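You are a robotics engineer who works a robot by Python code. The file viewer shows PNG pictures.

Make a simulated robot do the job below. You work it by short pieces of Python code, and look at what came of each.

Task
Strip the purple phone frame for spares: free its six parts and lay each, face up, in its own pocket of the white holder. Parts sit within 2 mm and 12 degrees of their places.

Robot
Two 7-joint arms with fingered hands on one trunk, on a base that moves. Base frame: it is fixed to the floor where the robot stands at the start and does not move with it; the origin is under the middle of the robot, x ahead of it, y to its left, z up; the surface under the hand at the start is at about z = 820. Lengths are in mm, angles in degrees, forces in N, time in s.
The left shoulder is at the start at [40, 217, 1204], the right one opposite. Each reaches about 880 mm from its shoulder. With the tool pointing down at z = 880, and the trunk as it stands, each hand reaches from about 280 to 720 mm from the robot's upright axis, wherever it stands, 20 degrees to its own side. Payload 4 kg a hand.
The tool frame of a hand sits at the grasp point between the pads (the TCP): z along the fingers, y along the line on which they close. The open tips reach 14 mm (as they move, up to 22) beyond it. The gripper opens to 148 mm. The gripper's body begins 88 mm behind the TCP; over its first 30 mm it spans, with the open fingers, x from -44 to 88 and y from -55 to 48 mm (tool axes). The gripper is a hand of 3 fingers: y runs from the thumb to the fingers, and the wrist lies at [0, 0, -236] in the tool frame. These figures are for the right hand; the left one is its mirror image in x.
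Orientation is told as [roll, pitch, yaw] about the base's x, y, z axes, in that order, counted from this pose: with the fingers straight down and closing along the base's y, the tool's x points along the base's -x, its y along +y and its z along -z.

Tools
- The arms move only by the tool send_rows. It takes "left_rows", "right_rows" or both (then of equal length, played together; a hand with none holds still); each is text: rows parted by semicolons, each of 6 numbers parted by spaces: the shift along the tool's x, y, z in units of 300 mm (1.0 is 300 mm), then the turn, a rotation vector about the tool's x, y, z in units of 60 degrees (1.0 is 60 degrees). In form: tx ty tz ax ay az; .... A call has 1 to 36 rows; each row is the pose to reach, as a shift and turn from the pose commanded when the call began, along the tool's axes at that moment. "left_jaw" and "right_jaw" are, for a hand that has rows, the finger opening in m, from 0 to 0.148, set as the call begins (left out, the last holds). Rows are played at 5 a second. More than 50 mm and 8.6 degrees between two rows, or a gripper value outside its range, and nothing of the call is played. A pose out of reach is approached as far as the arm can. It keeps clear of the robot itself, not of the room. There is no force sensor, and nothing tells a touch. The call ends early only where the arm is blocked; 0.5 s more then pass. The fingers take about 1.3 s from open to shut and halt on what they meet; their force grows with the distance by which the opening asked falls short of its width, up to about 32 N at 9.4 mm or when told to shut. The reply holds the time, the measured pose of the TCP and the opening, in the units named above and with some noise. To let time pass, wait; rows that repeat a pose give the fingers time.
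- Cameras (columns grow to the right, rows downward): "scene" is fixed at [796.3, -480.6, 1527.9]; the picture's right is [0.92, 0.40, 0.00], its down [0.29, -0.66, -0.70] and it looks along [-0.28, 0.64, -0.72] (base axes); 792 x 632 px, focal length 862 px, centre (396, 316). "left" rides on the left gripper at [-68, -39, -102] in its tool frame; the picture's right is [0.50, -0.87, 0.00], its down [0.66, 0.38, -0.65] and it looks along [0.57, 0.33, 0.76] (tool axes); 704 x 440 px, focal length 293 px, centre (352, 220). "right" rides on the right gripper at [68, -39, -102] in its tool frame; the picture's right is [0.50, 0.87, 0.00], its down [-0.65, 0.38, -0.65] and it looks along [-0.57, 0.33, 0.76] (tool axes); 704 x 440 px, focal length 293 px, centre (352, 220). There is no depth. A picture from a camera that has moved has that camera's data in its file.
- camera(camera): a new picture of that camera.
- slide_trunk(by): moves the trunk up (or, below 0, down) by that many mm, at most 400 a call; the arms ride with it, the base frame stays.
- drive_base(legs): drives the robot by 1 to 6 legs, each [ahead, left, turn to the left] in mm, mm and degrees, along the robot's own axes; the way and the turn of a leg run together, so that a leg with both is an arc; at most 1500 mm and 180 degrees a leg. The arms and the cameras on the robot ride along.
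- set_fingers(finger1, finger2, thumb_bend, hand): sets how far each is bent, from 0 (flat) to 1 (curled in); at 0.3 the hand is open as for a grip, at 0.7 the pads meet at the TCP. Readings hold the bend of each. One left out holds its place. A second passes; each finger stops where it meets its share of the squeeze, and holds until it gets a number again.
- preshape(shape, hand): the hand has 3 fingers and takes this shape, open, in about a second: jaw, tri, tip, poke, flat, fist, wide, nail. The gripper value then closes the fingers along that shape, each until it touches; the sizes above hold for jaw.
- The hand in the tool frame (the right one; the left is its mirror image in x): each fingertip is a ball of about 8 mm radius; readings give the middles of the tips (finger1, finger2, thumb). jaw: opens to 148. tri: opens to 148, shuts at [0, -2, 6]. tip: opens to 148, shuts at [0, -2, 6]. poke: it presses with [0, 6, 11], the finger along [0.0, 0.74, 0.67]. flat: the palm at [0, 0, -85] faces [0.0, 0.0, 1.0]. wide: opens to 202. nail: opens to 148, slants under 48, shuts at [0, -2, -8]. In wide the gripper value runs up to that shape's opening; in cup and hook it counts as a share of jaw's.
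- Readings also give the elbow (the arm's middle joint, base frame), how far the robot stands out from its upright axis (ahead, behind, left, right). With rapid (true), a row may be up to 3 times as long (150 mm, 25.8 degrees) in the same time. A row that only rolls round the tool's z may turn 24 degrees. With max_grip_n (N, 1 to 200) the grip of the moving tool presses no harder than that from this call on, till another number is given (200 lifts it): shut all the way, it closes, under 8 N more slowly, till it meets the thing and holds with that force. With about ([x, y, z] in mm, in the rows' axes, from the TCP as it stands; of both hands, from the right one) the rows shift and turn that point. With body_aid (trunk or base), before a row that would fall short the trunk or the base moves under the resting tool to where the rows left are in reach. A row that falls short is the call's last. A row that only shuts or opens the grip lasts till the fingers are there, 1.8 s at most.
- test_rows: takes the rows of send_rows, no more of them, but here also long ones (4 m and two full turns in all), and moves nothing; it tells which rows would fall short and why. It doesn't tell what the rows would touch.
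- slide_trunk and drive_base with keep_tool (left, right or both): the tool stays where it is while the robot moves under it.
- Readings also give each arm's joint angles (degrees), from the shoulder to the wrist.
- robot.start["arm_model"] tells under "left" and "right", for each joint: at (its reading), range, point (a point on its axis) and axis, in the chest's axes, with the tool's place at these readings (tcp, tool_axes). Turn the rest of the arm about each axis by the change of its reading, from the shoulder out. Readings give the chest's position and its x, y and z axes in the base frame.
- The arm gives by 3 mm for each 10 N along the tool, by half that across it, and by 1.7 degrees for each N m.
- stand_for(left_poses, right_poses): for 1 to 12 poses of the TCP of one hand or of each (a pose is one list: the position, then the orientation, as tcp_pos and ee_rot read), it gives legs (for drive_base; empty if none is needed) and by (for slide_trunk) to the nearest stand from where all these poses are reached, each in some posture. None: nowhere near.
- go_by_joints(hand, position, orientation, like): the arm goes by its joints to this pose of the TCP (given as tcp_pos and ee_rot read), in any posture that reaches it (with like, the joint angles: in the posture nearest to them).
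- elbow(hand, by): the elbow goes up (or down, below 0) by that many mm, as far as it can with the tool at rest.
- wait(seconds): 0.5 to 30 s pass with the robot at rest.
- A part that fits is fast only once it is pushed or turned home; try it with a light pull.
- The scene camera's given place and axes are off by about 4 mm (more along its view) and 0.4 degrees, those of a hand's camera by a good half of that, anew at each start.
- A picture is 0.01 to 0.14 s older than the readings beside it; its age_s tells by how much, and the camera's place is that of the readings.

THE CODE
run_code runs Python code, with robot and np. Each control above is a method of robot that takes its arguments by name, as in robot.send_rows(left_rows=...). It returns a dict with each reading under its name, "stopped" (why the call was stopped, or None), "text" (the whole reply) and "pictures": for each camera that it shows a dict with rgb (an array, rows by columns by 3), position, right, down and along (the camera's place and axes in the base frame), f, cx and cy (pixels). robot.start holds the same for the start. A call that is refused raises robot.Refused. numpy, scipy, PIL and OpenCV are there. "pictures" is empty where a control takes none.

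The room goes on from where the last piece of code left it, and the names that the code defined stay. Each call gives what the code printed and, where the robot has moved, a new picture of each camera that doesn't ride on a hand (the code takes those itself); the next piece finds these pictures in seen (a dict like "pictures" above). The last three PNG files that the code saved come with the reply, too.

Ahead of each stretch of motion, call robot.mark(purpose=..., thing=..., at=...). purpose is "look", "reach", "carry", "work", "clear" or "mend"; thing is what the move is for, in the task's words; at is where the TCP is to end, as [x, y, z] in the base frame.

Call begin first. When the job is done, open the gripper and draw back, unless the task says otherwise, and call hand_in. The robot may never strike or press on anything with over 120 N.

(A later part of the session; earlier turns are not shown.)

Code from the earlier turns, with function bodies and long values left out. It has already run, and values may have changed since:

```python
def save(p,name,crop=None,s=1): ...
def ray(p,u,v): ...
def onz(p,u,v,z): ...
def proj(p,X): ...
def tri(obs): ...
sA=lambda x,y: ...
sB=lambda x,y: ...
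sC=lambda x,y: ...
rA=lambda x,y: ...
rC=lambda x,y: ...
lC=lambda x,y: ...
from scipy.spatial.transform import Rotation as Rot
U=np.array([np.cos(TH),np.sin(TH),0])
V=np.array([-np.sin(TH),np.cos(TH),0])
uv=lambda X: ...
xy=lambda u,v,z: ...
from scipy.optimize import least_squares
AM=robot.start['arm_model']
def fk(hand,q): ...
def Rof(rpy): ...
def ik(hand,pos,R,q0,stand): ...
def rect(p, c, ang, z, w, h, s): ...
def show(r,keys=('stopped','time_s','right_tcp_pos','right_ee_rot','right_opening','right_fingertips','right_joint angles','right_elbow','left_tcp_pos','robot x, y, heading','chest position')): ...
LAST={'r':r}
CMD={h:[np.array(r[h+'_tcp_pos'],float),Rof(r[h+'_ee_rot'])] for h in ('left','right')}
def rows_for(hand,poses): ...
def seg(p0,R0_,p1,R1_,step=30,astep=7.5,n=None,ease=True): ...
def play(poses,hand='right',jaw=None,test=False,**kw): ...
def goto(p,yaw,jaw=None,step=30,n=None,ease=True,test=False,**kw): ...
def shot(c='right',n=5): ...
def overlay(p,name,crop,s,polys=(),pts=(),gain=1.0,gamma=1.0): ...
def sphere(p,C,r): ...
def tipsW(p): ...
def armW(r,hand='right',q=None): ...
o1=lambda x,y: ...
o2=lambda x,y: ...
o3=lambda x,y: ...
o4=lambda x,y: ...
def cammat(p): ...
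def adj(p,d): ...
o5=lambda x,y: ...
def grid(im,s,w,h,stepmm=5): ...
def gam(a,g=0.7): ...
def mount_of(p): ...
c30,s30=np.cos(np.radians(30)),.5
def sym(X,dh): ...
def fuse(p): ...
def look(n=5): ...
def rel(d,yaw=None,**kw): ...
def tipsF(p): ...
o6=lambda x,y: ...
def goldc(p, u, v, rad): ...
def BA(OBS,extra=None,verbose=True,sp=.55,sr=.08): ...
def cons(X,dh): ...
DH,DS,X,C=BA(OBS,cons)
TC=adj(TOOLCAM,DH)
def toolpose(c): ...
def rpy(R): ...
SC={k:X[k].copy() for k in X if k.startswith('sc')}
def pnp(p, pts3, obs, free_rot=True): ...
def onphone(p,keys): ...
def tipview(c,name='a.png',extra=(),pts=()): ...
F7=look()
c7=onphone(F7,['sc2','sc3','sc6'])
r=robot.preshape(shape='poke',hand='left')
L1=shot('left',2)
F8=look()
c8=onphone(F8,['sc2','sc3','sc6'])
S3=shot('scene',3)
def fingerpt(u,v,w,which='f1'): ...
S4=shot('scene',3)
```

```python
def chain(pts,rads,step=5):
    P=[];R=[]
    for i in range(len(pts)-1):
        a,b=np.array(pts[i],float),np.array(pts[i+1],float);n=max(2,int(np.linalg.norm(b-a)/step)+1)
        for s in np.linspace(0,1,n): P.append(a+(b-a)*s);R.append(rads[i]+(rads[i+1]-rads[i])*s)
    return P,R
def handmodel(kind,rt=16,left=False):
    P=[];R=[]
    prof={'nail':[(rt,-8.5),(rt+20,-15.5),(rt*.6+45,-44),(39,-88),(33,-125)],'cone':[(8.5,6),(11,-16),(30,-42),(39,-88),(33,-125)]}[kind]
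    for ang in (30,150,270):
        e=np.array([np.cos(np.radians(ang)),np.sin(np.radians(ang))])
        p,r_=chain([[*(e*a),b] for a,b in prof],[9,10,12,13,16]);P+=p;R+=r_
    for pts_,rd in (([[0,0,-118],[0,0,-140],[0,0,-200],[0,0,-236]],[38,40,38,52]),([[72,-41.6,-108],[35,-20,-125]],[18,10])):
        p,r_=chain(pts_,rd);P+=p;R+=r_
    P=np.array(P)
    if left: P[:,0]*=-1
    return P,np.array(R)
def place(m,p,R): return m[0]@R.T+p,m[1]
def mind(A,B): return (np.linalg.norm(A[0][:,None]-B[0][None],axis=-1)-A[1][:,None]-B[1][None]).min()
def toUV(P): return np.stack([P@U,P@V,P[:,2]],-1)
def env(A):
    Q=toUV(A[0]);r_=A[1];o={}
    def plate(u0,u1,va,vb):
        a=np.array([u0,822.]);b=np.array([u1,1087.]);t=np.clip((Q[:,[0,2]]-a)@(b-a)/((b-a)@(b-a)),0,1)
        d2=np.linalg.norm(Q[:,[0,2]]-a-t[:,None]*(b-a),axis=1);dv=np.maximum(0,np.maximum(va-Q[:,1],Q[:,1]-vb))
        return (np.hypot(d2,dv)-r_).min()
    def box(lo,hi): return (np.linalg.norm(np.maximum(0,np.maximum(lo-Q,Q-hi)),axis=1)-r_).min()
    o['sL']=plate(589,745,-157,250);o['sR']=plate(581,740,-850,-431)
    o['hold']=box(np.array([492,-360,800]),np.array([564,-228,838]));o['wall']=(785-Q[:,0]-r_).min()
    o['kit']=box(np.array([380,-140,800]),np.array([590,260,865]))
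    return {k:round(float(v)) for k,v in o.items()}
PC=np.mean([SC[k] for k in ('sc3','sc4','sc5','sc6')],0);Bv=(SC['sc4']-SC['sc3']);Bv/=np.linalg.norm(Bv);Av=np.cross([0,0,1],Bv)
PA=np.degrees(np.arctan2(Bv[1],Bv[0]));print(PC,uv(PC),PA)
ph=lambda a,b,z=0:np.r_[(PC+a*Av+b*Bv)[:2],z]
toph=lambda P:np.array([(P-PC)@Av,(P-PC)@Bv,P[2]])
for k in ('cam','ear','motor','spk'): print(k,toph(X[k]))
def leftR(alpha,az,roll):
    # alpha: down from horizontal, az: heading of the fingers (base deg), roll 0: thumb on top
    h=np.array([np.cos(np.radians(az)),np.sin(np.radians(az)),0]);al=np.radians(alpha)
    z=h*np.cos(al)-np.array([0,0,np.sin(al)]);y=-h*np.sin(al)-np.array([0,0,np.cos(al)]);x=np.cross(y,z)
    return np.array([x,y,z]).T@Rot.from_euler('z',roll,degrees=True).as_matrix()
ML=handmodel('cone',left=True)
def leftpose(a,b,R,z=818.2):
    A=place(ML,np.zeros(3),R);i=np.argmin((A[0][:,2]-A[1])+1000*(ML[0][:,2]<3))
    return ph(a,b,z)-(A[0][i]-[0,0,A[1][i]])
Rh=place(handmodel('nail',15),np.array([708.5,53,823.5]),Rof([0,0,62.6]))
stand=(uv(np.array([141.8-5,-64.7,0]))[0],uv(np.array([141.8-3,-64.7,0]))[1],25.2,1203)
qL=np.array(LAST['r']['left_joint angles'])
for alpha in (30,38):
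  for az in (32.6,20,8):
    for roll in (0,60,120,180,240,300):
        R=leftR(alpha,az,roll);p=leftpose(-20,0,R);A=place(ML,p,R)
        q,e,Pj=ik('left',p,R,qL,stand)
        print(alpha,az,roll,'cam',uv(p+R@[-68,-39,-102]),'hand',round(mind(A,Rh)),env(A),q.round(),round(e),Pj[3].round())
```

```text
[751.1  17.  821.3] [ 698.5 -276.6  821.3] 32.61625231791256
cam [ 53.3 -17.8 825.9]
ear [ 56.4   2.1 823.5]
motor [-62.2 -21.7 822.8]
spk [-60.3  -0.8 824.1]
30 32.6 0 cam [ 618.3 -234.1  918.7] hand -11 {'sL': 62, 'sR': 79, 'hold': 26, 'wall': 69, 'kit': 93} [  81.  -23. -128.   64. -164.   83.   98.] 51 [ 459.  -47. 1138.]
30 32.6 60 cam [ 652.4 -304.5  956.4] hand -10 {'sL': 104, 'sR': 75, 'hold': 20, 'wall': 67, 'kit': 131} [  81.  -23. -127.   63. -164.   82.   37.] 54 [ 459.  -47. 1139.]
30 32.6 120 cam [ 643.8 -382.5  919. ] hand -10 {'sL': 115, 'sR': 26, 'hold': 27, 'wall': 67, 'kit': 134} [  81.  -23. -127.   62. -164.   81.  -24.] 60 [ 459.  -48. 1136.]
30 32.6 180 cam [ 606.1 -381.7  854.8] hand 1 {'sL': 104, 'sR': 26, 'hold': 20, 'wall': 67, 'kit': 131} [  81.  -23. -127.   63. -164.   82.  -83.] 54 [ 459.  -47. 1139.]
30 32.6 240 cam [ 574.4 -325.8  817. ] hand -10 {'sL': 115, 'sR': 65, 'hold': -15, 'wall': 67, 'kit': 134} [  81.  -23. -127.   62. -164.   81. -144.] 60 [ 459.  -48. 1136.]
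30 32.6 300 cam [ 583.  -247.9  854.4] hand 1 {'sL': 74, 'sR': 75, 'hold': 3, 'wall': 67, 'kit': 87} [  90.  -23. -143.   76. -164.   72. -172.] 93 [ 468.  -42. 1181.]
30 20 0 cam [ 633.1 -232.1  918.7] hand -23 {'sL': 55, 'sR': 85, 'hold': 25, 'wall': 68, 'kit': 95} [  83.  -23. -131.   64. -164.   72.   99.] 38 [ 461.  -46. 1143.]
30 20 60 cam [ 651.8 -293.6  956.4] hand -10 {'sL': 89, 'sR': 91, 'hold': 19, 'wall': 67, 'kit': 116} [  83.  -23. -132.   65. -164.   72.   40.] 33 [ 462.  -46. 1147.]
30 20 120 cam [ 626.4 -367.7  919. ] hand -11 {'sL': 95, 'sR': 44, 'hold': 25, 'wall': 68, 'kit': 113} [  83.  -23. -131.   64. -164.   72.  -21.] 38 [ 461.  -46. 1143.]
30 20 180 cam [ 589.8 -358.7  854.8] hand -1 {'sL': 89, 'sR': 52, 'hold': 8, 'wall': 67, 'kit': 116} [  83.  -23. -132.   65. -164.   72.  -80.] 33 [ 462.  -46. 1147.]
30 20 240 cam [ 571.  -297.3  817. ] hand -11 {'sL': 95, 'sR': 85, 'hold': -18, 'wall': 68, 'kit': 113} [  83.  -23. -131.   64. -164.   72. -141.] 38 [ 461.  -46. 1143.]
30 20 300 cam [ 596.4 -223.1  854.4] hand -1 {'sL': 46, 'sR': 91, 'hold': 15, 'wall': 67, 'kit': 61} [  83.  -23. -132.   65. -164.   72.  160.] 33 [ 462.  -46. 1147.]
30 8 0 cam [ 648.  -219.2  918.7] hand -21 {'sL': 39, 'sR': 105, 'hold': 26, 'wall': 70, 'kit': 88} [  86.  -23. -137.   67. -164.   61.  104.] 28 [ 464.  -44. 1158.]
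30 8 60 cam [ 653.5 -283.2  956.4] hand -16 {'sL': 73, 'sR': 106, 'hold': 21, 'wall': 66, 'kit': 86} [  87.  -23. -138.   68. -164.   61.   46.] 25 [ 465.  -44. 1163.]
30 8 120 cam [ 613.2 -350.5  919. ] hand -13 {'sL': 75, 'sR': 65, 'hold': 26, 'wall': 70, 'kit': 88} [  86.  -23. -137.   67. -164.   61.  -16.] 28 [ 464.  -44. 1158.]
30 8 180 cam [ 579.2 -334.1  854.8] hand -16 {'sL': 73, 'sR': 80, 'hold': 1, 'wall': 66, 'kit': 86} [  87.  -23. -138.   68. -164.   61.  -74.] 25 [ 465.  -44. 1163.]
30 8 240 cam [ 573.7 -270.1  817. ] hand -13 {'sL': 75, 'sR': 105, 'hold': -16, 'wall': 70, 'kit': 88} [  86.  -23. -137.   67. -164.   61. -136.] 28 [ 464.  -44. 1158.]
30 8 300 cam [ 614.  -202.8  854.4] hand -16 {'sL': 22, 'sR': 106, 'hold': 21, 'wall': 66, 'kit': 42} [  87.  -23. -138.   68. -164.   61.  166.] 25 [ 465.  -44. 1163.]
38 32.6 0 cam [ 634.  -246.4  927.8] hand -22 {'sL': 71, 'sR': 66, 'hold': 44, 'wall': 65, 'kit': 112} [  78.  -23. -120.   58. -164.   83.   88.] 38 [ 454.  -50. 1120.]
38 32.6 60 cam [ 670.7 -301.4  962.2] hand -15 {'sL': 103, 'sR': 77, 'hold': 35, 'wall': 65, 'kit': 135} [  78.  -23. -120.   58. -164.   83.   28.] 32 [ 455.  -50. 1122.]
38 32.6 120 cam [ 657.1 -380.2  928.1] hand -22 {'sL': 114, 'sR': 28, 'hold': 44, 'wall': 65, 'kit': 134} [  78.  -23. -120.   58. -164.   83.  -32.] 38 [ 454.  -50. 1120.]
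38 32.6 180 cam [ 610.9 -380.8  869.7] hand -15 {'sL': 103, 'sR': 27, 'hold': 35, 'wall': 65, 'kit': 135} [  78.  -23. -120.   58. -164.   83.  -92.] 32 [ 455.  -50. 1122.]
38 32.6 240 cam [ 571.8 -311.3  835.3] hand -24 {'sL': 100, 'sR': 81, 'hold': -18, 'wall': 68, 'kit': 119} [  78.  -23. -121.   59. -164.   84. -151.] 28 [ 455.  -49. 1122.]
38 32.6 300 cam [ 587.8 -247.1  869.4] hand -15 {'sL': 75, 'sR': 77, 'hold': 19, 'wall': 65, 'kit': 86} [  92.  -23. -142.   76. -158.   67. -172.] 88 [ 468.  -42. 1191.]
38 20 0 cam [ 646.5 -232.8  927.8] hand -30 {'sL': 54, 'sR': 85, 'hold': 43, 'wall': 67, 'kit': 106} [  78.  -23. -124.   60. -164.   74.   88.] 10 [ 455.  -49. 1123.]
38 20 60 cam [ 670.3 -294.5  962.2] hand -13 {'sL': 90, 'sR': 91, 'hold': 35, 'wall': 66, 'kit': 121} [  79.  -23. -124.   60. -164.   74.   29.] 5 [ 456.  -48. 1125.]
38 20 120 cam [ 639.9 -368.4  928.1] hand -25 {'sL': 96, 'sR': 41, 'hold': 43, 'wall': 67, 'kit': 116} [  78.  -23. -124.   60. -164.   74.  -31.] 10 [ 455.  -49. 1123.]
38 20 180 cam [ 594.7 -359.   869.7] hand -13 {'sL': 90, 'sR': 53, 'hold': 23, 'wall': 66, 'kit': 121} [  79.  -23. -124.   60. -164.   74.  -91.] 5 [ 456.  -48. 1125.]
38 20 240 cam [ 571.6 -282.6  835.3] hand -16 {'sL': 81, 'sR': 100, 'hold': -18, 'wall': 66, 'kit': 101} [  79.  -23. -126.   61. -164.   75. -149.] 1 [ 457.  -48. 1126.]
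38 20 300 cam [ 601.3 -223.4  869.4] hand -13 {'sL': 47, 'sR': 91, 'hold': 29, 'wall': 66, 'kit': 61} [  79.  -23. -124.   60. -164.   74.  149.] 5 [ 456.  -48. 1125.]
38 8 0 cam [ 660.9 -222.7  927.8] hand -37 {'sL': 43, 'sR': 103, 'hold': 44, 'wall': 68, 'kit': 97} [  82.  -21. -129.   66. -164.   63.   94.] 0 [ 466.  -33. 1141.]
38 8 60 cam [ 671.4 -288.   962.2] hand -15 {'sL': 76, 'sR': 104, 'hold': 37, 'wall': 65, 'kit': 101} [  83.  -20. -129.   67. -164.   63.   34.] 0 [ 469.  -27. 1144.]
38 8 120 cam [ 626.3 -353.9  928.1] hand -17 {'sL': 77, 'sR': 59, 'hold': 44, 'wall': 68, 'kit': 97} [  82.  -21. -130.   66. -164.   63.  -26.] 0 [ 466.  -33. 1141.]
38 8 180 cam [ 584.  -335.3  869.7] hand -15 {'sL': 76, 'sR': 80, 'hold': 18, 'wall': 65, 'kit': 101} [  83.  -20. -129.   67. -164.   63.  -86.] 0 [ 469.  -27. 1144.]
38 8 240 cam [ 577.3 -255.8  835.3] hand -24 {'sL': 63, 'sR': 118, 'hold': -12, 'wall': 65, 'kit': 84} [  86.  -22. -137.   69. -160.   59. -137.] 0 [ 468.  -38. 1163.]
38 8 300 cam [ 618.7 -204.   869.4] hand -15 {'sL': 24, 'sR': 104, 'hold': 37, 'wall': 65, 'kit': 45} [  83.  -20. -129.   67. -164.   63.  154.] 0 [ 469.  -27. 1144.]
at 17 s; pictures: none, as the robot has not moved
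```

```python
rng=np.random.default_rng(0)
def ikbest(hand,p,R,stand,n=8,q0=None):
    rg=np.array(AM[hand]['range']);out=[]
    for i in range(n):
        qs=np.array(q0) if (i==0 and q0 is not None) else rg[:,0]+(rg[:,1]-rg[:,0])*rng.uniform(.15,.85,7)
        q,e,Pj=ik(hand,p,R,qs,stand)
        if e<1: out.append((round(float(np.min(np.minimum(q-rg[:,0],rg[:,1]-q)))),q.round().tolist(),Pj[3].round().tolist()))
    return sorted(out,reverse=True)
res=[]
for alpha in (18,22,26,30):
  for az in (0,10,20,30,40):
    for roll in range(90,200,15):
      for a,b in ((-20,0),(-30,0),(-30,-10)):
        R=leftR(alpha,az,roll);p=leftpose(a,b,R);A=place(ML,p,R)
        low=(A[0][:,2]-A[1])[ML[0][:,2]<-25].min()-817
        e=env(A);m=min(mind(A,Rh),min(e.values())+3,low+4)
        res.append((round(m),alpha,az,roll,a,b,round(mind(A,Rh)),round(low),e))
for ab in ((-20,0),(-30,0),(-30,-10)):
    for x in sorted([x for x in res if x[4:6]==ab],key=lambda x:-x[0])[:6]: print(x)
```

```text
(5, 22, 40, 120, -20, 0, 5, 6, {'sL': 128, 'sR': 15, 'hold': 9, 'wall': 67, 'kit': 146})
(5, 26, 30, 165, -20, 0, 6, 1, {'sL': 96, 'sR': 26, 'hold': 12, 'wall': 67, 'kit': 118})
(5, 26, 40, 150, -20, 0, 5, 3, {'sL': 108, 'sR': 14, 'hold': 18, 'wall': 68, 'kit': 128})
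(5, 26, 40, 165, -20, 0, 8, 1, {'sL': 110, 'sR': 13, 'hold': 15, 'wall': 67, 'kit': 132})
(4, 22, 20, 105, -20, 0, 4, 2, {'sL': 100, 'sR': 60, 'hold': 9, 'wall': 69, 'kit': 110})
(4, 26, 30, 180, -20, 0, 9, 0, {'sL': 102, 'sR': 31, 'hold': 10, 'wall': 68, 'kit': 127})
(9, 22, 40, 120, -30, 0, 11, 6, {'sL': 138, 'sR': 6, 'hold': 10, 'wall': 66, 'kit': 156})
(7, 26, 40, 150, -30, 0, 13, 3, {'sL': 118, 'sR': 5, 'hold': 19, 'wall': 66, 'kit': 138})
(6, 22, 40, 135, -30, 0, 8, 2, {'sL': 120, 'sR': 9, 'hold': 10, 'wall': 68, 'kit': 138})
(6, 26, 40, 120, -30, 0, 6, 9, {'sL': 137, 'sR': 8, 'hold': 20, 'wall': 65, 'kit': 156})
(5, 26, 30, 150, -30, 0, 5, 3, {'sL': 103, 'sR': 16, 'hold': 15, 'wall': 66, 'kit': 123})
(5, 26, 30, 165, -30, 0, 10, 1, {'sL': 106, 'sR': 16, 'hold': 13, 'wall': 66, 'kit': 128})
(8, 22, 30, 120, -30, -10, 9, 6, {'sL': 123, 'sR': 19, 'hold': 5, 'wall': 77, 'kit': 140})
(8, 26, 40, 120, -30, -10, 9, 9, {'sL': 138, 'sR': 5, 'hold': 16, 'wall': 75, 'kit': 156})
(8, 30, 20, 180, -30, -10, 8, 4, {'sL': 101, 'sR': 43, 'hold': 7, 'wall': 76, 'kit': 126})
(8, 30, 30, 165, -30, -10, 9, 4, {'sL': 108, 'sR': 16, 'hold': 16, 'wall': 75, 'kit': 129})
(8, 30, 30, 180, -30, -10, 10, 4, {'sL': 113, 'sR': 21, 'hold': 14, 'wall': 75, 'kit': 137})
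(7, 26, 10, 90, -30, -10, 8, 3, {'sL': 97, 'sR': 81, 'hold': 12, 'wall': 76, 'kit': 93})
at 17 s; pictures: none, as the robot has not moved
```

```python
for alpha in (25,35):
  for az in (5,15,25,35):
    for a in (-25,15):
        R=leftR(alpha,az,165);p=leftpose(a,0,R)
        o=ikbest('left',p,R,stand,n=5,q0=qL)
        print(alpha,az,a,o[:1],[x for x in o if x[1][5]>0][:1])
```

```text
25 5 -25 [(0, [71.0, -14.0, -120.0, 70.0, 164.0, 73.0, -74.0], [462.0, 6.0, 1077.0])] [(0, [71.0, -14.0, -120.0, 70.0, 164.0, 73.0, -74.0], [462.0, 6.0, 1077.0])]
25 5 15 [] []
25 15 -25 [(2, [32.0, -21.0, -56.0, 63.0, -20.0, -67.0, 96.0], [330.0, -40.0, 931.0])] []
25 15 15 [(14, [40.0, -9.0, -74.0, 74.0, -2.0, -80.0, 111.0], [374.0, 27.0, 939.0])] []
25 25 -25 [(0, [44.0, -23.0, -76.0, 52.0, 128.0, 85.0, -105.0], [371.0, -56.0, 976.0])] [(0, [44.0, -23.0, -76.0, 52.0, 128.0, 85.0, -105.0], [371.0, -56.0, 976.0])]
25 25 15 [(0, [26.0, -23.0, -49.0, 66.0, 111.0, 73.0, -122.0], [303.0, -53.0, 920.0])] [(0, [26.0, -23.0, -49.0, 66.0, 111.0, 73.0, -122.0], [303.0, -53.0, 920.0])]
25 35 -25 [] []
25 35 15 [(0, [41.0, -23.0, -72.0, 54.0, -3.0, -95.0, 130.0], [361.0, -56.0, 967.0])] []
35 5 -25 [(12, [52.0, -11.0, -80.0, 69.0, 20.0, -74.0, 104.0], [418.0, 20.0, 990.0])] []
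35 5 15 [(18, [45.0, -5.0, -72.0, 78.0, 18.0, -77.0, 97.0], [400.0, 55.0, 958.0])] [(14, [36.0, -9.0, -58.0, 78.0, 149.0, 75.0, -140.0], [360.0, 30.0, 927.0])]
35 15 -25 [(6, [48.0, -17.0, -74.0, 63.0, 14.0, -82.0, 109.0], [397.0, -18.0, 982.0])] []
35 15 15 [(13, [45.0, -10.0, -72.0, 74.0, 15.0, -86.0, 108.0], [394.0, 23.0, 960.0])] [(0, [88.0, -22.0, -140.0, 74.0, -164.0, 69.0, -56.0], [468.0, -39.0, 1170.0])]
35 25 -25 [(1, [55.0, -22.0, -87.0, 53.0, 25.0, -89.0, 128.0], [409.0, -50.0, 1020.0])] []
35 25 15 [(9, [62.0, -14.0, -98.0, 66.0, 38.0, -95.0, 140.0], [442.0, -2.0, 1039.0])] [(0, [32.0, -23.0, -49.0, 66.0, 122.0, 84.0, -132.0], [328.0, -51.0, 936.0])]
35 35 -25 [] []
35 35 15 [(0, [44.0, -23.0, -67.0, 56.0, 8.0, -98.0, 124.0], [374.0, -54.0, 978.0])] []
at 17 s; pictures: none, as the robot has not moved
```

```python
PARTS={'cam':(53.3,-17.8),'ear':(56.4,2.1),'selfie':(53.5,21.2),'motor':(-62.2,-21.7),'spk':(-60.3,-.8),'board':(-56.3,19.4)}
MN=handmodel('nail',20)
cands=[]
for alpha in (26,32):
  for az in (0,10,20,30):
    for roll in (0,120,150,180,300,330):
      for a in (-20,15):
        R=leftR(alpha,az,roll);p=leftpose(a,0,R);A=place(ML,p,R)
        low=(A[0][:,2]-A[1])[ML[0][:,2]<-25].min()-817;e=env(A)
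        if low>=2 and min(e.values())>=10: cands.append(((alpha,az,roll,a),A))
print(len(cands))
for k,(a,b) in PARTS.items():
    print(k)
    for yaw in (-57.4,-27.4,2.6,32.6,62.6,92.6,122.6,152.6):
        Rh_=place(MN,ph(a,b,823),Rof([0,0,yaw]));e=env(Rh_)
        best=sorted([(round(mind(A,Rh_)),c) for c,A in cands if c[3]*a<0],reverse=True)[:3]
        print('  ',yaw,e['sL'],e['sR'],e['wall'],best)
```

```text
64
cam
   -57.4 12 157 61 [(19, (26, 30, 120, -20)), (18, (32, 30, 120, -20)), (6, (26, 20, 120, -20))]
   -27.4 22 156 48 [(10, (32, 30, 330, -20)), (9, (26, 30, 330, -20)), (1, (26, 30, 120, -20))]
   2.6 19 143 45 [(-5, (26, 30, 120, -20)), (-6, (32, 30, 330, -20)), (-8, (32, 20, 150, -20))]
   32.6 30 136 57 [(0, (26, 30, 120, -20)), (-6, (26, 30, 0, -20)), (-7, (32, 30, 120, -20))]
   62.6 27 108 61 [(-1, (26, 30, 150, -20)), (-2, (32, 20, 300, -20)), (-2, (32, 20, 180, -20))]
   92.6 22 109 48 [(10, (32, 30, 330, -20)), (9, (26, 30, 330, -20)), (1, (26, 30, 120, -20))]
   122.6 19 137 42 [(2, (32, 10, 150, -20)), (-1, (26, 10, 150, -20)), (-3, (32, 0, 150, -20))]
   152.6 30 149 17 [(0, (32, 30, 120, -20)), (0, (26, 30, 120, -20)), (0, (26, 30, 0, -20))]
ear
   -57.4 -5 160 42 [(29, (32, 30, 120, -20)), (29, (26, 30, 120, -20)), (18, (26, 20, 120, -20))]
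   -27.4 19 160 29 [(13, (32, 30, 330, -20)), (12, (26, 30, 330, -20)), (11, (26, 30, 120, -20))]
   2.6 19 154 26 [(7, (26, 30, 120, -20)), (4, (32, 30, 120, -20)), (1, (26, 20, 120, -20))]
   32.6 19 140 38 [(11, (26, 30, 120, -20)), (5, (32, 30, 120, -20)), (0, (26, 30, 150, -20))]
   62.6 19 115 42 [(12, (32, 30, 180, -20)), (10, (26, 30, 150, -20)), (8, (26, 30, 330, -20))]
   92.6 19 120 29 [(13, (32, 30, 330, -20)), (12, (26, 30, 330, -20)), (11, (26, 30, 120, -20))]
   122.6 19 151 23 [(7, (26, 30, 120, -20)), (7, (26, 30, 0, -20)), (4, (32, 30, 120, -20))]
   152.6 19 160 -2 [(11, (26, 30, 120, -20)), (11, (26, 30, 0, -20)), (9, (32, 30, 120, -20))]
selfie
   -57.4 -15 159 23 [(35, (26, 30, 120, -20)), (33, (32, 30, 120, -20)), (32, (26, 30, 330, -20))]
   -27.4 13 159 9 [(17, (26, 30, 120, -20)), (17, (26, 30, 0, -20)), (14, (32, 30, 120, -20))]
   2.6 13 159 6 [(11, (26, 30, 120, -20)), (9, (32, 30, 120, -20)), (8, (26, 20, 120, -20))]
   32.6 13 140 19 [(15, (26, 30, 120, -20)), (12, (26, 30, 0, -20)), (10, (32, 30, 120, -20))]
   62.6 13 118 23 [(20, (26, 20, 330, -20)), (19, (32, 30, 180, -20)), (19, (26, 30, 330, -20))]
   92.6 13 127 9 [(17, (26, 30, 120, -20)), (17, (26, 30, 0, -20)), (14, (32, 30, 120, -20))]
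   122.6 13 159 4 [(11, (26, 30, 120, -20)), (11, (26, 30, 0, -20)), (9, (32, 30, 120, -20))]
   152.6 13 159 -21 [(20, (26, 10, 120, -20)), (20, (26, 0, 120, -20)), (19, (32, 20, 120, -20))]
motor
   -57.4 104 43 45 [(10, (26, 0, 120, 15)), (8, (26, 20, 330, 15)), (7, (26, 0, 150, 15))]
   -27.4 127 43 32 [(3, (26, 0, 150, 15)), (1, (32, 0, 150, 15)), (-1, (26, 10, 150, 15))]
   2.6 132 43 29 [(18, (32, 0, 150, 15)), (17, (26, 0, 150, 15)), (13, (32, 10, 150, 15))]
   32.6 136 23 42 [(33, (26, 0, 150, 15)), (32, (32, 0, 150, 15)), (30, (26, 0, 120, 15))]
   62.6 136 -2 45 [(14, (26, 20, 150, 15)), (14, (26, 10, 150, 15)), (14, (26, 0, 150, 15))]
   92.6 127 30 32 [(3, (26, 0, 150, 15)), (2, (26, 0, 120, 15)), (1, (32, 0, 150, 15))]
   122.6 132 43 26 [(18, (32, 0, 150, 15)), (17, (26, 0, 150, 15)), (13, (32, 10, 150, 15))]
   152.6 136 43 1 [(33, (26, 0, 150, 15)), (32, (32, 0, 150, 15)), (30, (26, 0, 120, 15))]
spk
   -57.4 97 44 25 [(14, (26, 20, 330, 15)), (13, (32, 20, 300, 15)), (11, (26, 0, 150, 15))]
   -27.4 128 44 12 [(6, (26, 0, 150, 15)), (5, (26, 10, 150, 15)), (4, (32, 0, 150, 15))]
   2.6 128 44 9 [(9, (26, 0, 150, 15)), (9, (26, 0, 120, 15)), (8, (32, 0, 150, 15))]
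   32.6 128 24 21 [(33, (26, 0, 150, 15)), (32, (32, 0, 150, 15)), (28, (32, 10, 150, 15))]
   62.6 128 15 25 [(18, (32, 20, 150, 15)), (18, (26, 30, 150, 15)), (18, (26, 20, 150, 15))]
   92.6 128 44 12 [(6, (26, 0, 150, 15)), (5, (26, 10, 150, 15)), (4, (32, 0, 150, 15))]
   122.6 128 44 6 [(9, (26, 0, 150, 15)), (9, (26, 0, 120, 15)), (8, (32, 0, 150, 15))]
   152.6 128 44 -19 [(33, (26, 0, 150, 15)), (32, (32, 0, 150, 15)), (28, (32, 10, 150, 15))]
board
   -57.4 91 50 6 [(25, (32, 20, 300, 15)), (21, (32, 30, 300, 15)), (21, (32, 30, 180, 15))]
   -27.4 120 50 -8 [(8, (26, 20, 150, 15)), (7, (32, 10, 150, 15)), (7, (26, 20, 330, 15))]
   2.6 120 50 -10 [(7, (26, 0, 150, 15)), (5, (26, 0, 120, 15)), (4, (32, 0, 150, 15))]
   32.6 120 33 2 [(26, (26, 0, 150, 15)), (24, (32, 0, 150, 15)), (22, (32, 0, 120, 15))]
   62.6 120 33 6 [(29, (26, 30, 150, 15)), (28, (32, 30, 150, 15)), (28, (26, 20, 150, 15))]
   92.6 120 50 -8 [(9, (26, 30, 150, 15)), (8, (32, 30, 150, 15)), (8, (26, 20, 150, 15))]
   122.6 120 50 -13 [(7, (26, 0, 150, 15)), (5, (26, 0, 120, 15)), (4, (32, 0, 150, 15))]
   152.6 120 50 -38 [(26, (26, 0, 150, 15)), (24, (32, 0, 150, 15)), (22, (32, 0, 120, 15))]
at 17 s; pictures: none, as the robot has not moved
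```

```python
PROF={'cone':[(8.5,6),(11,-16),(30,-42),(39,-88),(33,-125)],'flat':[(39,15),(39,-7),(39,-41),(39,-88),(33,-125)],
'spread':[(82,6),(76,-16),(64,-49),(39,-88),(33,-125)],'curl':[(17,-29),(39,-26.6),(63,-49.7),(39,-88),(33,-125)]}
def leftmodel(kinds):
    P=[];R=[];tips=[]
    for ang,kd in zip((30,150,270),kinds):
        e=np.array([np.cos(np.radians(ang)),np.sin(np.radians(ang))]);tips.append(len(P))
        p,r_=chain([[*(e*a),b] for a,b in PROF[kd]],[9,10,12,13,16],7);P+=p;R+=r_
    for pts_,rd in (([[0,0,-118],[0,0,-140],[0,0,-200],[0,0,-236]],[38,40,38,52]),([[72,-41.6,-108],[35,-20,-125]],[18,10])):
        p,r_=chain(pts_,rd,8);P+=p;R+=r_
    P=np.array(P);P[:,0]*=-1
    return P,np.array(R),tips
SH=np.array([133,102,1203.])
def evalL(m,i,x,rights,detail=False):
    alpha,az,roll,a,b=x;R=leftR(alpha,az,roll);tip=m[0][m[2][i]]
    p=ph(a,b,818.2+9)-R@tip;A=place(m,p,R)
    Q=A[0]-PC;qa,qb=Q@Av,Q@Bv
    floor=np.where((abs(qa)<80)&(abs(qb)<40),823.,817.);floor=np.where((abs(qa)<33)&(abs(qb)<23),818.2,floor)
    far=np.linalg.norm(m[0]-tip,axis=1)>16
    low=(A[0][:,2]-A[1]-floor)[far].min()
    e=env(A);d=min(mind(A,h) for h in rights);w=uv(p+R@[0,0,-236]);reach=np.linalg.norm(w-SH)
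    if detail: return p,R,dict(hand=round(d),low=round(low),wrist=w.round().tolist(),reach=round(reach),**e)
    return min(d,min(e.values()),low*3+6,(590-reach)/2+20,(w[1]+275)/2+20)
Rtop=[place(handmodel('nail',15),np.array([708.5,53,823.5]),Rof([0,0,62.6])),place(handmodel('nail',15),np.array([708.5,53,835]),Rof([0,0,62.6]))]
Rtop=[(h[0][::2],h[1][::2]) for h in Rtop]
import time
def search(rights,alo,ahi,cfgs,N=500):
  for kinds,i in cfgs:
    m=leftmodel(kinds);lo=np.array([10,-40,-180,alo,-12]);hi=np.array([75,45,180,ahi,0]);best=[]
    for k in range(N):
        x=rng.uniform(lo,hi);best.append((evalL(m,i,x,rights),x))
    best.sort(key=lambda t:-t[0]);outs=[]
    for s,x in best[:3]:
        for k in range(150):
            y=np.clip(x+rng.normal(size=5)*[4,5,8,3,3]*(1-k/170),lo-[0,0,90,0,0],hi+[0,0,90,0,0]);t=evalL(m,i,y,rights)
            if t>s: s,x=t,y
        outs.append((s,x))
    s,x=max(outs,key=lambda t:t[0]);print(kinds,i,round(s),x,evalL(m,i,x,rights,True)[2])
cfgs=[(('cone',)*3,2)]
for kd in ('flat','spread'):
    for i in range(3):
        k=['cone']*3;k[i]=kd;cfgs.append((tuple(k),i))
t0=time.time();search(Rtop,-28,-10,cfgs);print(time.time()-t0)
```

```text
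('cone', 'cone', 'cone') 2 8 [  30.1   20.9 -180.8  -28.   -12. ] {'hand': 9, 'low': 2, 'wrist': [486.0, -299.0, 956.0], 'reach': 589, 'sL': 100, 'sR': 43, 'hold': 8, 'wall': 78, 'kit': 125}
('flat', 'cone', 'cone') 0 9 [ 18.   16.7 -45.3 -12.1 -12. ] {'hand': 9, 'low': 1, 'wrist': [462.0, -276.0, 941.0], 'reach': 565, 'sL': 43, 'sR': 91, 'hold': 17, 'wall': 83, 'kit': 52}
('cone', 'flat', 'cone') 1 12 [ 32.3   3.  142.5 -25.7 -11.4] {'hand': 13, 'low': 5, 'wrist': [482.0, -269.0, 966.0], 'reach': 562, 'sL': 104, 'sR': 58, 'hold': 12, 'wall': 84, 'kit': 112}
('cone', 'cone', 'flat') 2 9 [ 18.7  20.  181.  -27.  -10.8] {'hand': 9, 'low': 1, 'wrist': [467.0, -294.0, 944.0], 'reach': 579, 'sL': 101, 'sR': 49, 'hold': 10, 'wall': 78, 'kit': 122}
('spread', 'cone', 'cone') 0 14 [ 15.7   1.6   3.2 -19.3 -12. ] {'hand': 14, 'low': 3, 'wrist': [456.0, -285.0, 928.0], 'reach': 574, 'sL': 102, 'sR': 46, 'hold': 18, 'wall': 86, 'kit': 106}
('cone', 'spread', 'cone') 1 22 [ 25.4 -11.7 127.2 -26.3 -10.6] {'hand': 23, 'low': 6, 'wrist': [481.0, -250.0, 960.0], 'reach': 551, 'sL': 116, 'sR': 54, 'hold': 22, 'wall': 84, 'kit': 93}
('cone', 'cone', 'spread') 2 12 [ 48.4 -27.6 -95.8 -13.9 -12. ] {'hand': 12, 'low': 2, 'wrist': [528.0, -225.0, 1014.0], 'reach': 546, 'sL': 60, 'sR': 71, 'hold': 13, 'wall': 87, 'kit': 67}
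8.753349781036377
at 17 s; pictures: none, as the robot has not moved
```

```python
sub=lambda h:(h[0][::2],h[1][::2])
Rbot=[sub(place(MN,ph(*PARTS[k],823),Rof([0,0,y]))) for k,y in (('motor',58),('spk',62.6),('board',62.6))]
search(Rbot,5,28,cfgs[:1]+cfgs[4:])
Rtop3=Rtop+[sub(place(handmodel('nail',17),ph(*PARTS[k],823),Rof([0,0,62.6]))) for k in ('ear','selfie')]
search(Rtop3,-28,-10,[cfgs[5]],1500)
mS=leftmodel(('cone','spread','cone'))
p,R,d=evalL(mS,1,[25.4,-11.7,127.2,-26.3,-10.6],Rtop3,True);print(p,rpy(R),d)
print(ikbest('left',p,R,stand,n=10,q0=qL)); print(ik('left',p,R,qL,stand)[:2])
```

```text
('cone', 'cone', 'cone') 2 27 [  54.    -9.4 -154.6   28.   -12. ] {'hand': 27, 'low': 11, 'wrist': [565.0, -181.0, 1027.0], 'reach': 546, 'sL': 28, 'sR': 153, 'hold': 28, 'wall': 83, 'kit': 57}
('spread', 'cone', 'cone') 0 31 [ 30.6  30.6 -74.3  27.1  -9. ] {'hand': 31, 'low': 10, 'wrist': [516.0, -254.0, 1019.0], 'reach': 554, 'sL': 31, 'sR': 155, 'hold': 65, 'wall': 50, 'kit': 41}
('cone', 'spread', 'cone') 1 34 [15.8 26.4 46.1 24.6 -2.4] {'hand': 34, 'low': 9, 'wrist': [480.0, -246.0, 970.0], 'reach': 544, 'sL': 34, 'sR': 155, 'hold': 55, 'wall': 62, 'kit': 85}
('cone', 'cone', 'spread') 2 30 [ 22.3  20.3 166.1  23.6 -12. ] {'hand': 30, 'low': 8, 'wrist': [490.0, -227.0, 993.0], 'reach': 529, 'sL': 31, 'sR': 107, 'hold': 64, 'wall': 60, 'kit': 86}
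('cone', 'spread', 'cone') 1 23 [ 25.7 -12.9 126.8 -27.5 -12. ] {'hand': 23, 'low': 6, 'wrist': [482.0, -247.0, 961.0], 'reach': 550, 'sL': 116, 'sR': 54, 'hold': 23, 'wall': 85, 'kit': 92}
[749.  -86.6 858.5] [ 51.9 -46.  -72.2] {'hand': 23, 'low': 6, 'wrist': [481.0, -250.0, 960.0], 'reach': 552, 'sL': 116, 'sR': 54, 'hold': 22, 'wall': 84, 'kit': 93}
[(12, [57.0, -11.0, -95.0, 73.0, 11.0, -60.0, 147.0], [431.0, 20.0, 1009.0]), (0, [23.0, -23.0, -44.0, 73.0, -1.0, -50.0, 83.0], [291.0, -51.0, 912.0]), (0, [23.0, -23.0, -44.0, 73.0, -1.0, -50.0, 83.0], [291.0, -51.0, 912.0]), (0, [23.0, -23.0, -44.0, 73.0, -1.0, -50.0, 83.0], [291.0, -51.0, 912.0])]
(array([  86.8,  -23. , -130.1,   67.2, -164. ,   46. ,  -32.4]), np.float64(57.7812661996331))
at 17 s; pictures: none, as the robot has not moved
```

```python
rr=LAST['r']
CH=np.array(rr['chest axes']).T;CO=np.array(rr['chest position'])
def fkW(hand,q):
    p,R,P=fk(hand,q);return CH@p+CO,CH@R,P@CH.T+CO
def ikW(hand,pos,R,q0,w=0.02):
    rg=np.array(AM[hand]['range']);q0=np.clip(q0,rg[:,0]+.1,rg[:,1]-.1)
    def f(q):
        p,Rr,_=fkW(hand,q);return np.r_[p-pos,300*Rot.from_matrix(Rr@R.T).as_rotvec(),w*(q-q0)]
    s=least_squares(f,q0,bounds=(rg[:,0],rg[:,1]));return s.x,np.linalg.norm(s.fun[:6])
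def armcaps(hand,q):
    P=fkW(hand,q)[2];a,b=chain([P[2],P[3],P[4],P[5]],[50,72,45,45],20);return np.array(a),np.array(b)
cat=lambda *m:(np.vstack([x[0] for x in m]),np.concatenate([x[1] for x in m]))
qR=np.array(rr['right_joint angles']);RightNow=cat(Rtop[0],armcaps('right',qR))
pH,RH,_=evalL(mS,1,[25.4,-11.7,127.2,-26.3,-10.6],Rtop3,True)
print(robot.test_rows(left_rows=rows_for('left',[(pH,RH)]))['text'])
qH,e=ikW('left',pH,RH,np.array([57,-11,-95,73,11,-60,147.]));print(qH,e)
# right hand at the pockets
POCK={k[2:]:X[k].copy() for k in X if k.startswith('p_')}
HY=np.degrees(np.arctan2(*((POCK['motor']+POCK['ear']-POCK['board']-POCK['cam'])[[1,0]])))-90;print('holder yaw',HY)
RP=[]
for k,y in (('cam',30),('ear',120),('selfie',30),('motor',0),('spk',120),('board',30)):
    pp=POCK[k]+[0,0,2];q,e=ikW('right',pp,Rof([0,0,HY+y]),qR);RP.append(cat(sub(place(MN,pp,Rof([0,0,HY+y]))),armcaps('right',q)))
for du,dv,dz,daz in [(-120,170,50,0),(-140,150,50,15),(-140,130,60,25),(-150,110,70,30),(-160,130,40,20)]:
    R=Rot.from_euler('z',daz,degrees=True).as_matrix()@RH;w=pH+RH@[0,0,-236]+xy(du,dv,dz);p=w-R@[0,0,-236]
    q,e=ikW('left',p,R,qH);A=cat(place(mS,p,R),armcaps('left',q))
    print((du,dv,dz,daz),uv(p),q.round(),round(e),[round(mind(A,h)) for h in RP],env(A),uv(fkW('left',q)[2][3]))
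```

```text
left hand would fall short: row 1 (row 1: the arm would meet the other arm; short by 247.0 mm and 44.0 degrees; another posture of the arm reaches the last pose; with body_aid the robot looks for a place from which the rows are in reach)
left fingertips at the last pose, as now bent (base frame): [[729.0, -83.0, 889.0], [721.0, -64.0, 867.0], [754.0, -83.0, 861.0]]
[ 56.9 -10.1 -94.7  74.   11.2 -60.3 147.3] 0.00023726539489079778
holder yaw 23.086137147498974
(-120, 170, 50, 0) [ 536.3 -201.2  908.5] [ 49.  17. -91. 127.  17. -91. 150.] 0 [62, 1, 32, 8, 43, 70] {'sL': 33, 'sR': 227, 'hold': 57, 'wall': 204, 'kit': 3} [401.4 193.7 972.5]
(-140, 150, 50, 15) [ 541.7 -171.7  908.5] [  36.   13.  -80.  127.   15. -108.  149.] 0 [87, 24, 55, 25, 49, 95] {'sL': 45, 'sR': 253, 'hold': 71, 'wall': 217, 'kit': -13} [346.7 162.  913.2]
(-140, 130, 60, 25) [ 551.  -155.7  918.5] [  28.    7.  -71.  126.   11. -116.  146.] 0 [77, 9, 60, 33, 39, 93] {'sL': 53, 'sR': 268, 'hold': 88, 'wall': 216, 'kit': 0} [311.  123.  885.3]
(-150, 110, 70, 30) [ 543.3 -157.2  928.5] [  22.    1.  -67.  125.    6. -120.  142.] 0 [70, 7, 56, 31, 33, 87] {'sL': 70, 'sR': 270, 'hold': 93, 'wall': 224, 'kit': 23} [283.9  85.4 871.4]
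(-160, 130, 40, 20) [ 527.1 -173.9  898.5] [  28.    9.  -77.  126.    9. -112.  147.] 0 [84, 16, 57, 20, 45, 96] {'sL': 58, 'sR': 253, 'hold': 62, 'wall': 238, 'kit': -7} [310.  134.7 885.7]
at 17 s; pictures: scene
```

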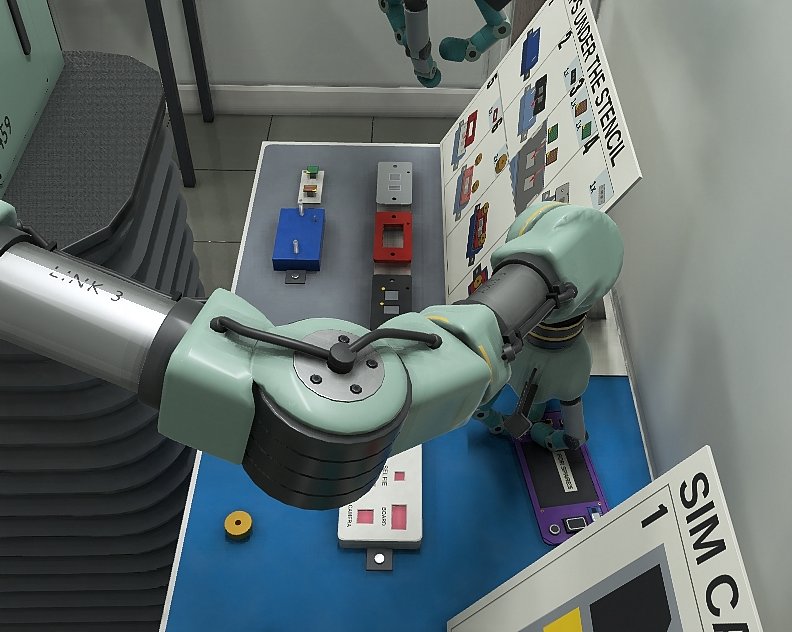

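```python
for du,dv,dz in [(-120,200,90),(-110,215,100),(-100,225,100),(-120,220,120)]:
    p=pH+xy(du,dv,dz)
    q,e=ikW('left',p,RH,np.array([85,20,-120,125,50,-90,170.]));A=cat(place(mS,p,RH),armcaps('left',q))
    print((du,dv,dz),uv(p),q.round(),round(e),[round(mind(A,h)) for h in RP],env(A),uv(fkW('left',q)[2][3]))
    q,e=ikW('left',p,RH,qH);A=cat(place(mS,p,RH),armcaps('left',q))
    print('      ',q.round(),round(e),env(A),uv(fkW('left',q)[2][3]))
pW=pH+xy(-110,215,100);qW,e=ikW('left',pW,RH,qH)
qL=np.array(rr['left_joint angles'])
for s in np.linspace(0,1,11):
    q=qL+(qW-qL)*s;p,R,P=fkW('left',q);A=cat(place(mS,p,R),armcaps('left',q))
    print(round(s,1),uv(p),R[:,2],round(mind(A,RightNow)),env(A))
```

```text
(-120, 200, 90) [ 536.3 -171.2  948.5] [  71.   19. -107.  134.   25.  -98.  172.] 0 [103, 29, 65, 26, 72, 107] {'sL': 54, 'sR': 263, 'hold': 105, 'wall': 204, 'kit': 43} [ 461.   208.9 1079.9]
       [ 54.  22. -89. 134.  25. -96. 151.] 0 {'sL': 54, 'sR': 263, 'hold': 105, 'wall': 204, 'kit': 43} [413.3 219.7 999.8]
(-110, 215, 100) [ 546.3 -156.2  958.5] [  74.   22. -108.  135.   26.  -94.  172.] 0 [120, 45, 78, 40, 82, 121] {'sL': 50, 'sR': 276, 'hold': 121, 'wall': 194, 'kit': 53} [ 462.2  225.7 1100.3]
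       [ 57.  24. -89. 135.  27. -93. 152.] 0 {'sL': 50, 'sR': 276, 'hold': 121, 'wall': 194, 'kit': 53} [ 419.   237.  1019.3]
(-100, 225, 100) [ 556.3 -146.2  958.5] [  76.   24. -110.  135.   24.  -90.  172.] 0 [125, 50, 87, 50, 86, 130] {'sL': 41, 'sR': 282, 'hold': 127, 'wall': 184, 'kit': 53} [ 461.6  236.9 1112.9]
       [ 59.  27. -90. 135.  26. -90. 151.] 0 {'sL': 41, 'sR': 282, 'hold': 127, 'wall': 184, 'kit': 53} [ 419.7  249.9 1030.5]
(-120, 220, 120) [ 536.3 -151.2  978.5] [  75.   23. -105.  139.   30.  -99.  172.] 0 [126, 45, 86, 43, 89, 129] {'sL': 69, 'sR': 287, 'hold': 141, 'wall': 204, 'kit': 73} [ 462.4  228.9 1104.8]
       [ 59.  24. -88. 139.  31. -99. 154.] 0 {'sL': 69, 'sR': 287, 'hold': 141, 'wall': 204, 'kit': 73} [ 423.9  236.8 1026.9]
0.0 [ 560.   -27.5 1108.4] [ 0.  0. -1.] 147 {'sL': 151, 'sR': 366, 'hold': 318, 'wall': 158, 'kit': 228}
0.1 [ 532.9  -91.5 1075.8] [ 0.  -0.3 -1. ] 113 {'sL': 155, 'sR': 336, 'hold': 257, 'wall': 164, 'kit': 187}
0.2 [ 494.5 -156.6 1067.5] [ 0.  -0.6 -0.8] 89 {'sL': 152, 'sR': 317, 'hold': 223, 'wall': 176, 'kit': 184}
0.3 [ 460.2 -212.7 1084.1] [ 0.  -0.8 -0.6] 77 {'sL': 154, 'sR': 306, 'hold': 229, 'wall': 195, 'kit': 211}
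0.4 [ 444.7 -252.8 1115.7] [ 0.1 -0.9 -0.3] 78 {'sL': 163, 'sR': 304, 'hold': 254, 'wall': 218, 'kit': 219}
0.5 [ 454.7 -274.5 1145. ] [ 0.2 -1.  -0.1] 66 {'sL': 183, 'sR': 297, 'hold': 228, 'wall': 237, 'kit': 195}
0.6 [ 485.7 -277.9 1154.8] [ 0.4 -0.9  0.1] 68 {'sL': 190, 'sR': 276, 'hold': 214, 'wall': 247, 'kit': 184}
0.7 [ 523.8 -265.2 1135.3] [ 0.7 -0.7  0.1] 47 {'sL': 182, 'sR': 249, 'hold': 216, 'wall': 201, 'kit': 164}
0.8 [ 552.9 -238.8 1087.7] [ 0.8 -0.6 -0. ] 18 {'sL': 119, 'sR': 233, 'hold': 207, 'wall': 154, 'kit': 135}
0.9 [ 561.2 -201.4 1023.3] [ 0.9 -0.4 -0.2] 44 {'sL': 60, 'sR': 243, 'hold': 165, 'wall': 154, 'kit': 108}
1.0 [ 546.3 -156.2  958.5] [ 0.9 -0.2 -0.4] 87 {'sL': 50, 'sR': 276, 'hold': 121, 'wall': 194, 'kit': 53}
at 17 s; pictures: none, as the robot has not moved
```

```python
mP=leftmodel(('curl','curl','cone'))
pV=pH+xy(-120,185,85);qV,e=ikW('left',pV,RH,np.array([62,15,-98,125,22,-90,158.]))
o=[]
for s in np.linspace(0,1,21):
    q=qL+(qV-qL)*s;p,R,P=fkW('left',q);A=cat(place(mP,p,R),armcaps('left',q));o.append((round(mind(A,RightNow)),min(env(A).values())))
print(qV,o)
assert min(min(x) for x in o)>20
robot.mark(purpose='reach',thing='purple phone frame, to hold it down',at=pV.round(1).tolist())
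r=robot.go_by_joints(hand='left',position=pV.tolist(),orientation=rpy(RH).tolist(),like=qV.tolist());LAST['r']=r
KL=('stopped','time_s','left_tcp_pos','left_ee_rot','left_bend','left_fingertips','left_joint angles','left_elbow','right_tcp_pos','right_opening','chest position')
show(r,KL);print(pV,rpy(RH))
CMD['left']=[pV.copy(),RH.copy()]
```

```text
[ 60.2  18.7 -96.8 132.4  24.9 -97.1 159.9] [(147, 130), (127, 126), (110, 127), (94, 133), (82, 144), (73, 147), (68, 148), (69, 151), (75, 158), (59, 168), (50, 180), (46, 175), (45, 172), (42, 173), (32, 171), (25, 156), (28, 142), (44, 121), (66, 107), (75, 96), (87, 66)]
stopped None
time_s 23.7
left_tcp_pos [566.4, 37.6, 943.8]
left_ee_rot [52.0, -45.9, -72.2]
left_bend [0.78, 0.78, 0.91]
left_fingertips [[-16.0, 8.7, -32.3], [16.5, 9.9, -31.5], [0.5, -0.1, 5.7]]
left_joint angles [56.5, 18.6, -92.9, 133.2, 25.2, -98.4, 155.8]
left_elbow [317.3, 350.9, 1007.7]
right_tcp_pos [708.8, 53.7, 823.4]
right_opening 12.2
chest position [142.6, -64.7, 1204.3]
[566.5  37.2 943.5] [ 51.9 -46.  -72.2]
at 24 s; pictures: scene
```

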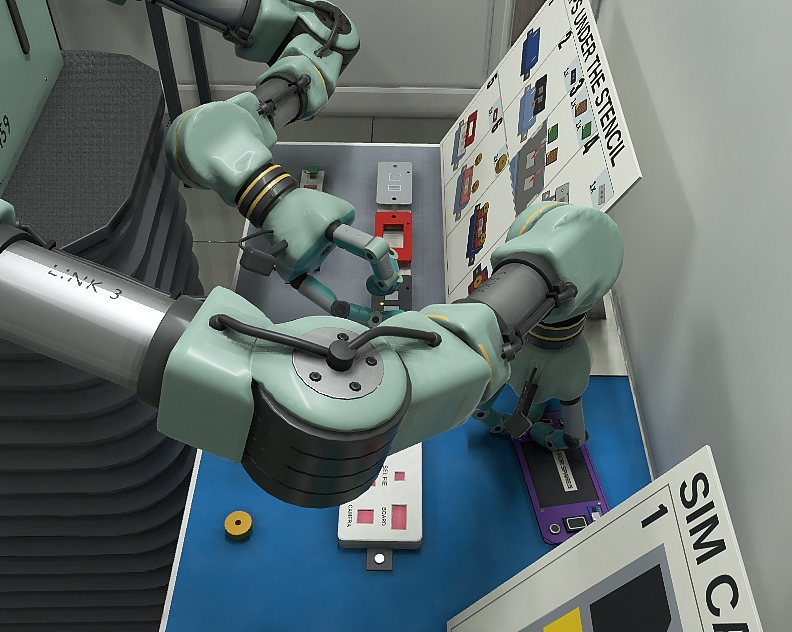

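```python
robot.mark(purpose='reach',thing='purple phone frame, to hold it down',at=pH.round(1).tolist())
r=robot.set_fingers(finger1=0.68,finger2=0.3,thumb_bend=0.68,hand='left');LAST['r']=r;show(r,KL)
L2=shot('left',3);save(L2,'l.png',s=2)
def bez(P,n,ease=True):
    from math import comb
    P=np.array(P,float);k=len(P)-1;t=np.linspace(0,1,400)[:,None]
    B=sum(comb(k,i)*t**i*(1-t)**(k-i)*P[i] for i in range(k+1));L=np.r_[0,np.cumsum(np.linalg.norm(np.diff(B,axis=0),axis=1))]
    s=np.arange(1,n+1)/n
    if ease: s=0.3*s+0.7*(3*s*s-2*s**3)
    return np.array([np.interp(s*L[-1],L,B[:,j]) for j in range(3)]).T,s
pts_,_=bez([pV,pH+xy(-125,20,70),pH+xy(-70,-20,30),pH+[0,0,12]],12)
q=np.array(r['left_joint angles'])
for p in pts_:
    q,e=ikW('left',p,RH,q);A=cat(place(mS,p,RH),armcaps('left',q))
    print(uv(p+RH@[71,41,6]),q.round(),round(mind(A,RightNow)),env(A),round(fkW('left',q)[2][3][2]))
print(robot.test_rows(left_rows=rows_for('left',[(p,RH) for p in pts_]+[(pH-[0,0,3],RH)]))['text'])
```

```text
stopped None
time_s 25.2
left_tcp_pos [566.6, 37.3, 943.4]
left_ee_rot [51.9, -45.8, -72.3]
left_bend [0.82, 0.58, 0.7]
left_fingertips [[4.4, -1.9, -16.5], [30.1, 17.0, -5.8], [0.2, -6.1, 1.6]]
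left_joint angles [56.4, 18.6, -92.9, 133.1, 25.1, -98.4, 155.8]
left_elbow [317.3, 350.9, 1007.7]
right_tcp_pos [708.8, 53.7, 823.4]
right_opening 12.2
chest position [142.6, -64.7, 1204.3]
[ 572.2 -130.   911.2] [ 56.  17. -93. 131.  25. -97. 156.] 77 {'sL': 51, 'sR': 238, 'hold': 91, 'wall': 204, 'kit': 37} 1006
[ 572.2 -147.4  909.3] [ 56.  14. -93. 129.  25. -98. 156.] 73 {'sL': 50, 'sR': 222, 'hold': 87, 'wall': 204, 'kit': 36} 1002
[ 573.  -170.   906.3] [ 56.  11. -93. 126.  25. -99. 156.] 65 {'sL': 49, 'sR': 200, 'hold': 81, 'wall': 203, 'kit': 42} 998
[ 575.3 -196.4  902. ] [ 55.   7. -93. 121.  25. -98. 156.] 44 {'sL': 57, 'sR': 175, 'hold': 63, 'wall': 201, 'kit': 58} 996
[ 580.2 -224.9  896. ] [ 55.   2. -94. 115.  24. -96. 156.] 27 {'sL': 73, 'sR': 147, 'hold': 51, 'wall': 196, 'kit': 59} 996
[ 588.9 -253.5  888. ] [ 56.  -2. -94. 109.  23. -93. 156.] 19 {'sL': 93, 'sR': 117, 'hold': 47, 'wall': 187, 'kit': 62} 999
[ 602.7 -279.1  877.9] [ 57.  -5. -95. 101.  21. -88. 155.] 27 {'sL': 112, 'sR': 86, 'hold': 45, 'wall': 173, 'kit': 67} 1004
[ 622.2 -297.9  866.4] [ 58.  -8. -96.  93.  19. -81. 155.] 37 {'sL': 125, 'sR': 58, 'hold': 44, 'wall': 154, 'kit': 74} 1011
[ 644.8 -307.3  855.5] [ 59.  -9. -97.  87.  17. -75. 154.] 36 {'sL': 128, 'sR': 41, 'hold': 39, 'wall': 131, 'kit': 81} 1018
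[ 665.9 -308.9  847.3] [ 60. -10. -98.  81.  16. -69. 153.] 30 {'sL': 127, 'sR': 41, 'hold': 34, 'wall': 110, 'kit': 81} 1024
[ 682.4 -306.8  842. ] [ 61. -10. -99.  78.  15. -65. 153.] 26 {'sL': 125, 'sR': 50, 'hold': 33, 'wall': 94, 'kit': 80} 1028
[ 692.5 -304.3  839.2] [ 61. -10. -99.  76.  15. -62. 152.] 21 {'sL': 119, 'sR': 54, 'hold': 34, 'wall': 84, 'kit': 79} 1031
every row is in reach
left fingertips at the last pose, as now bent (base frame): [[732.0, -82.0, 859.0], [744.0, -53.0, 846.0], [747.0, -91.0, 852.0]]
at 25 s; pictures: scene, l.png
```

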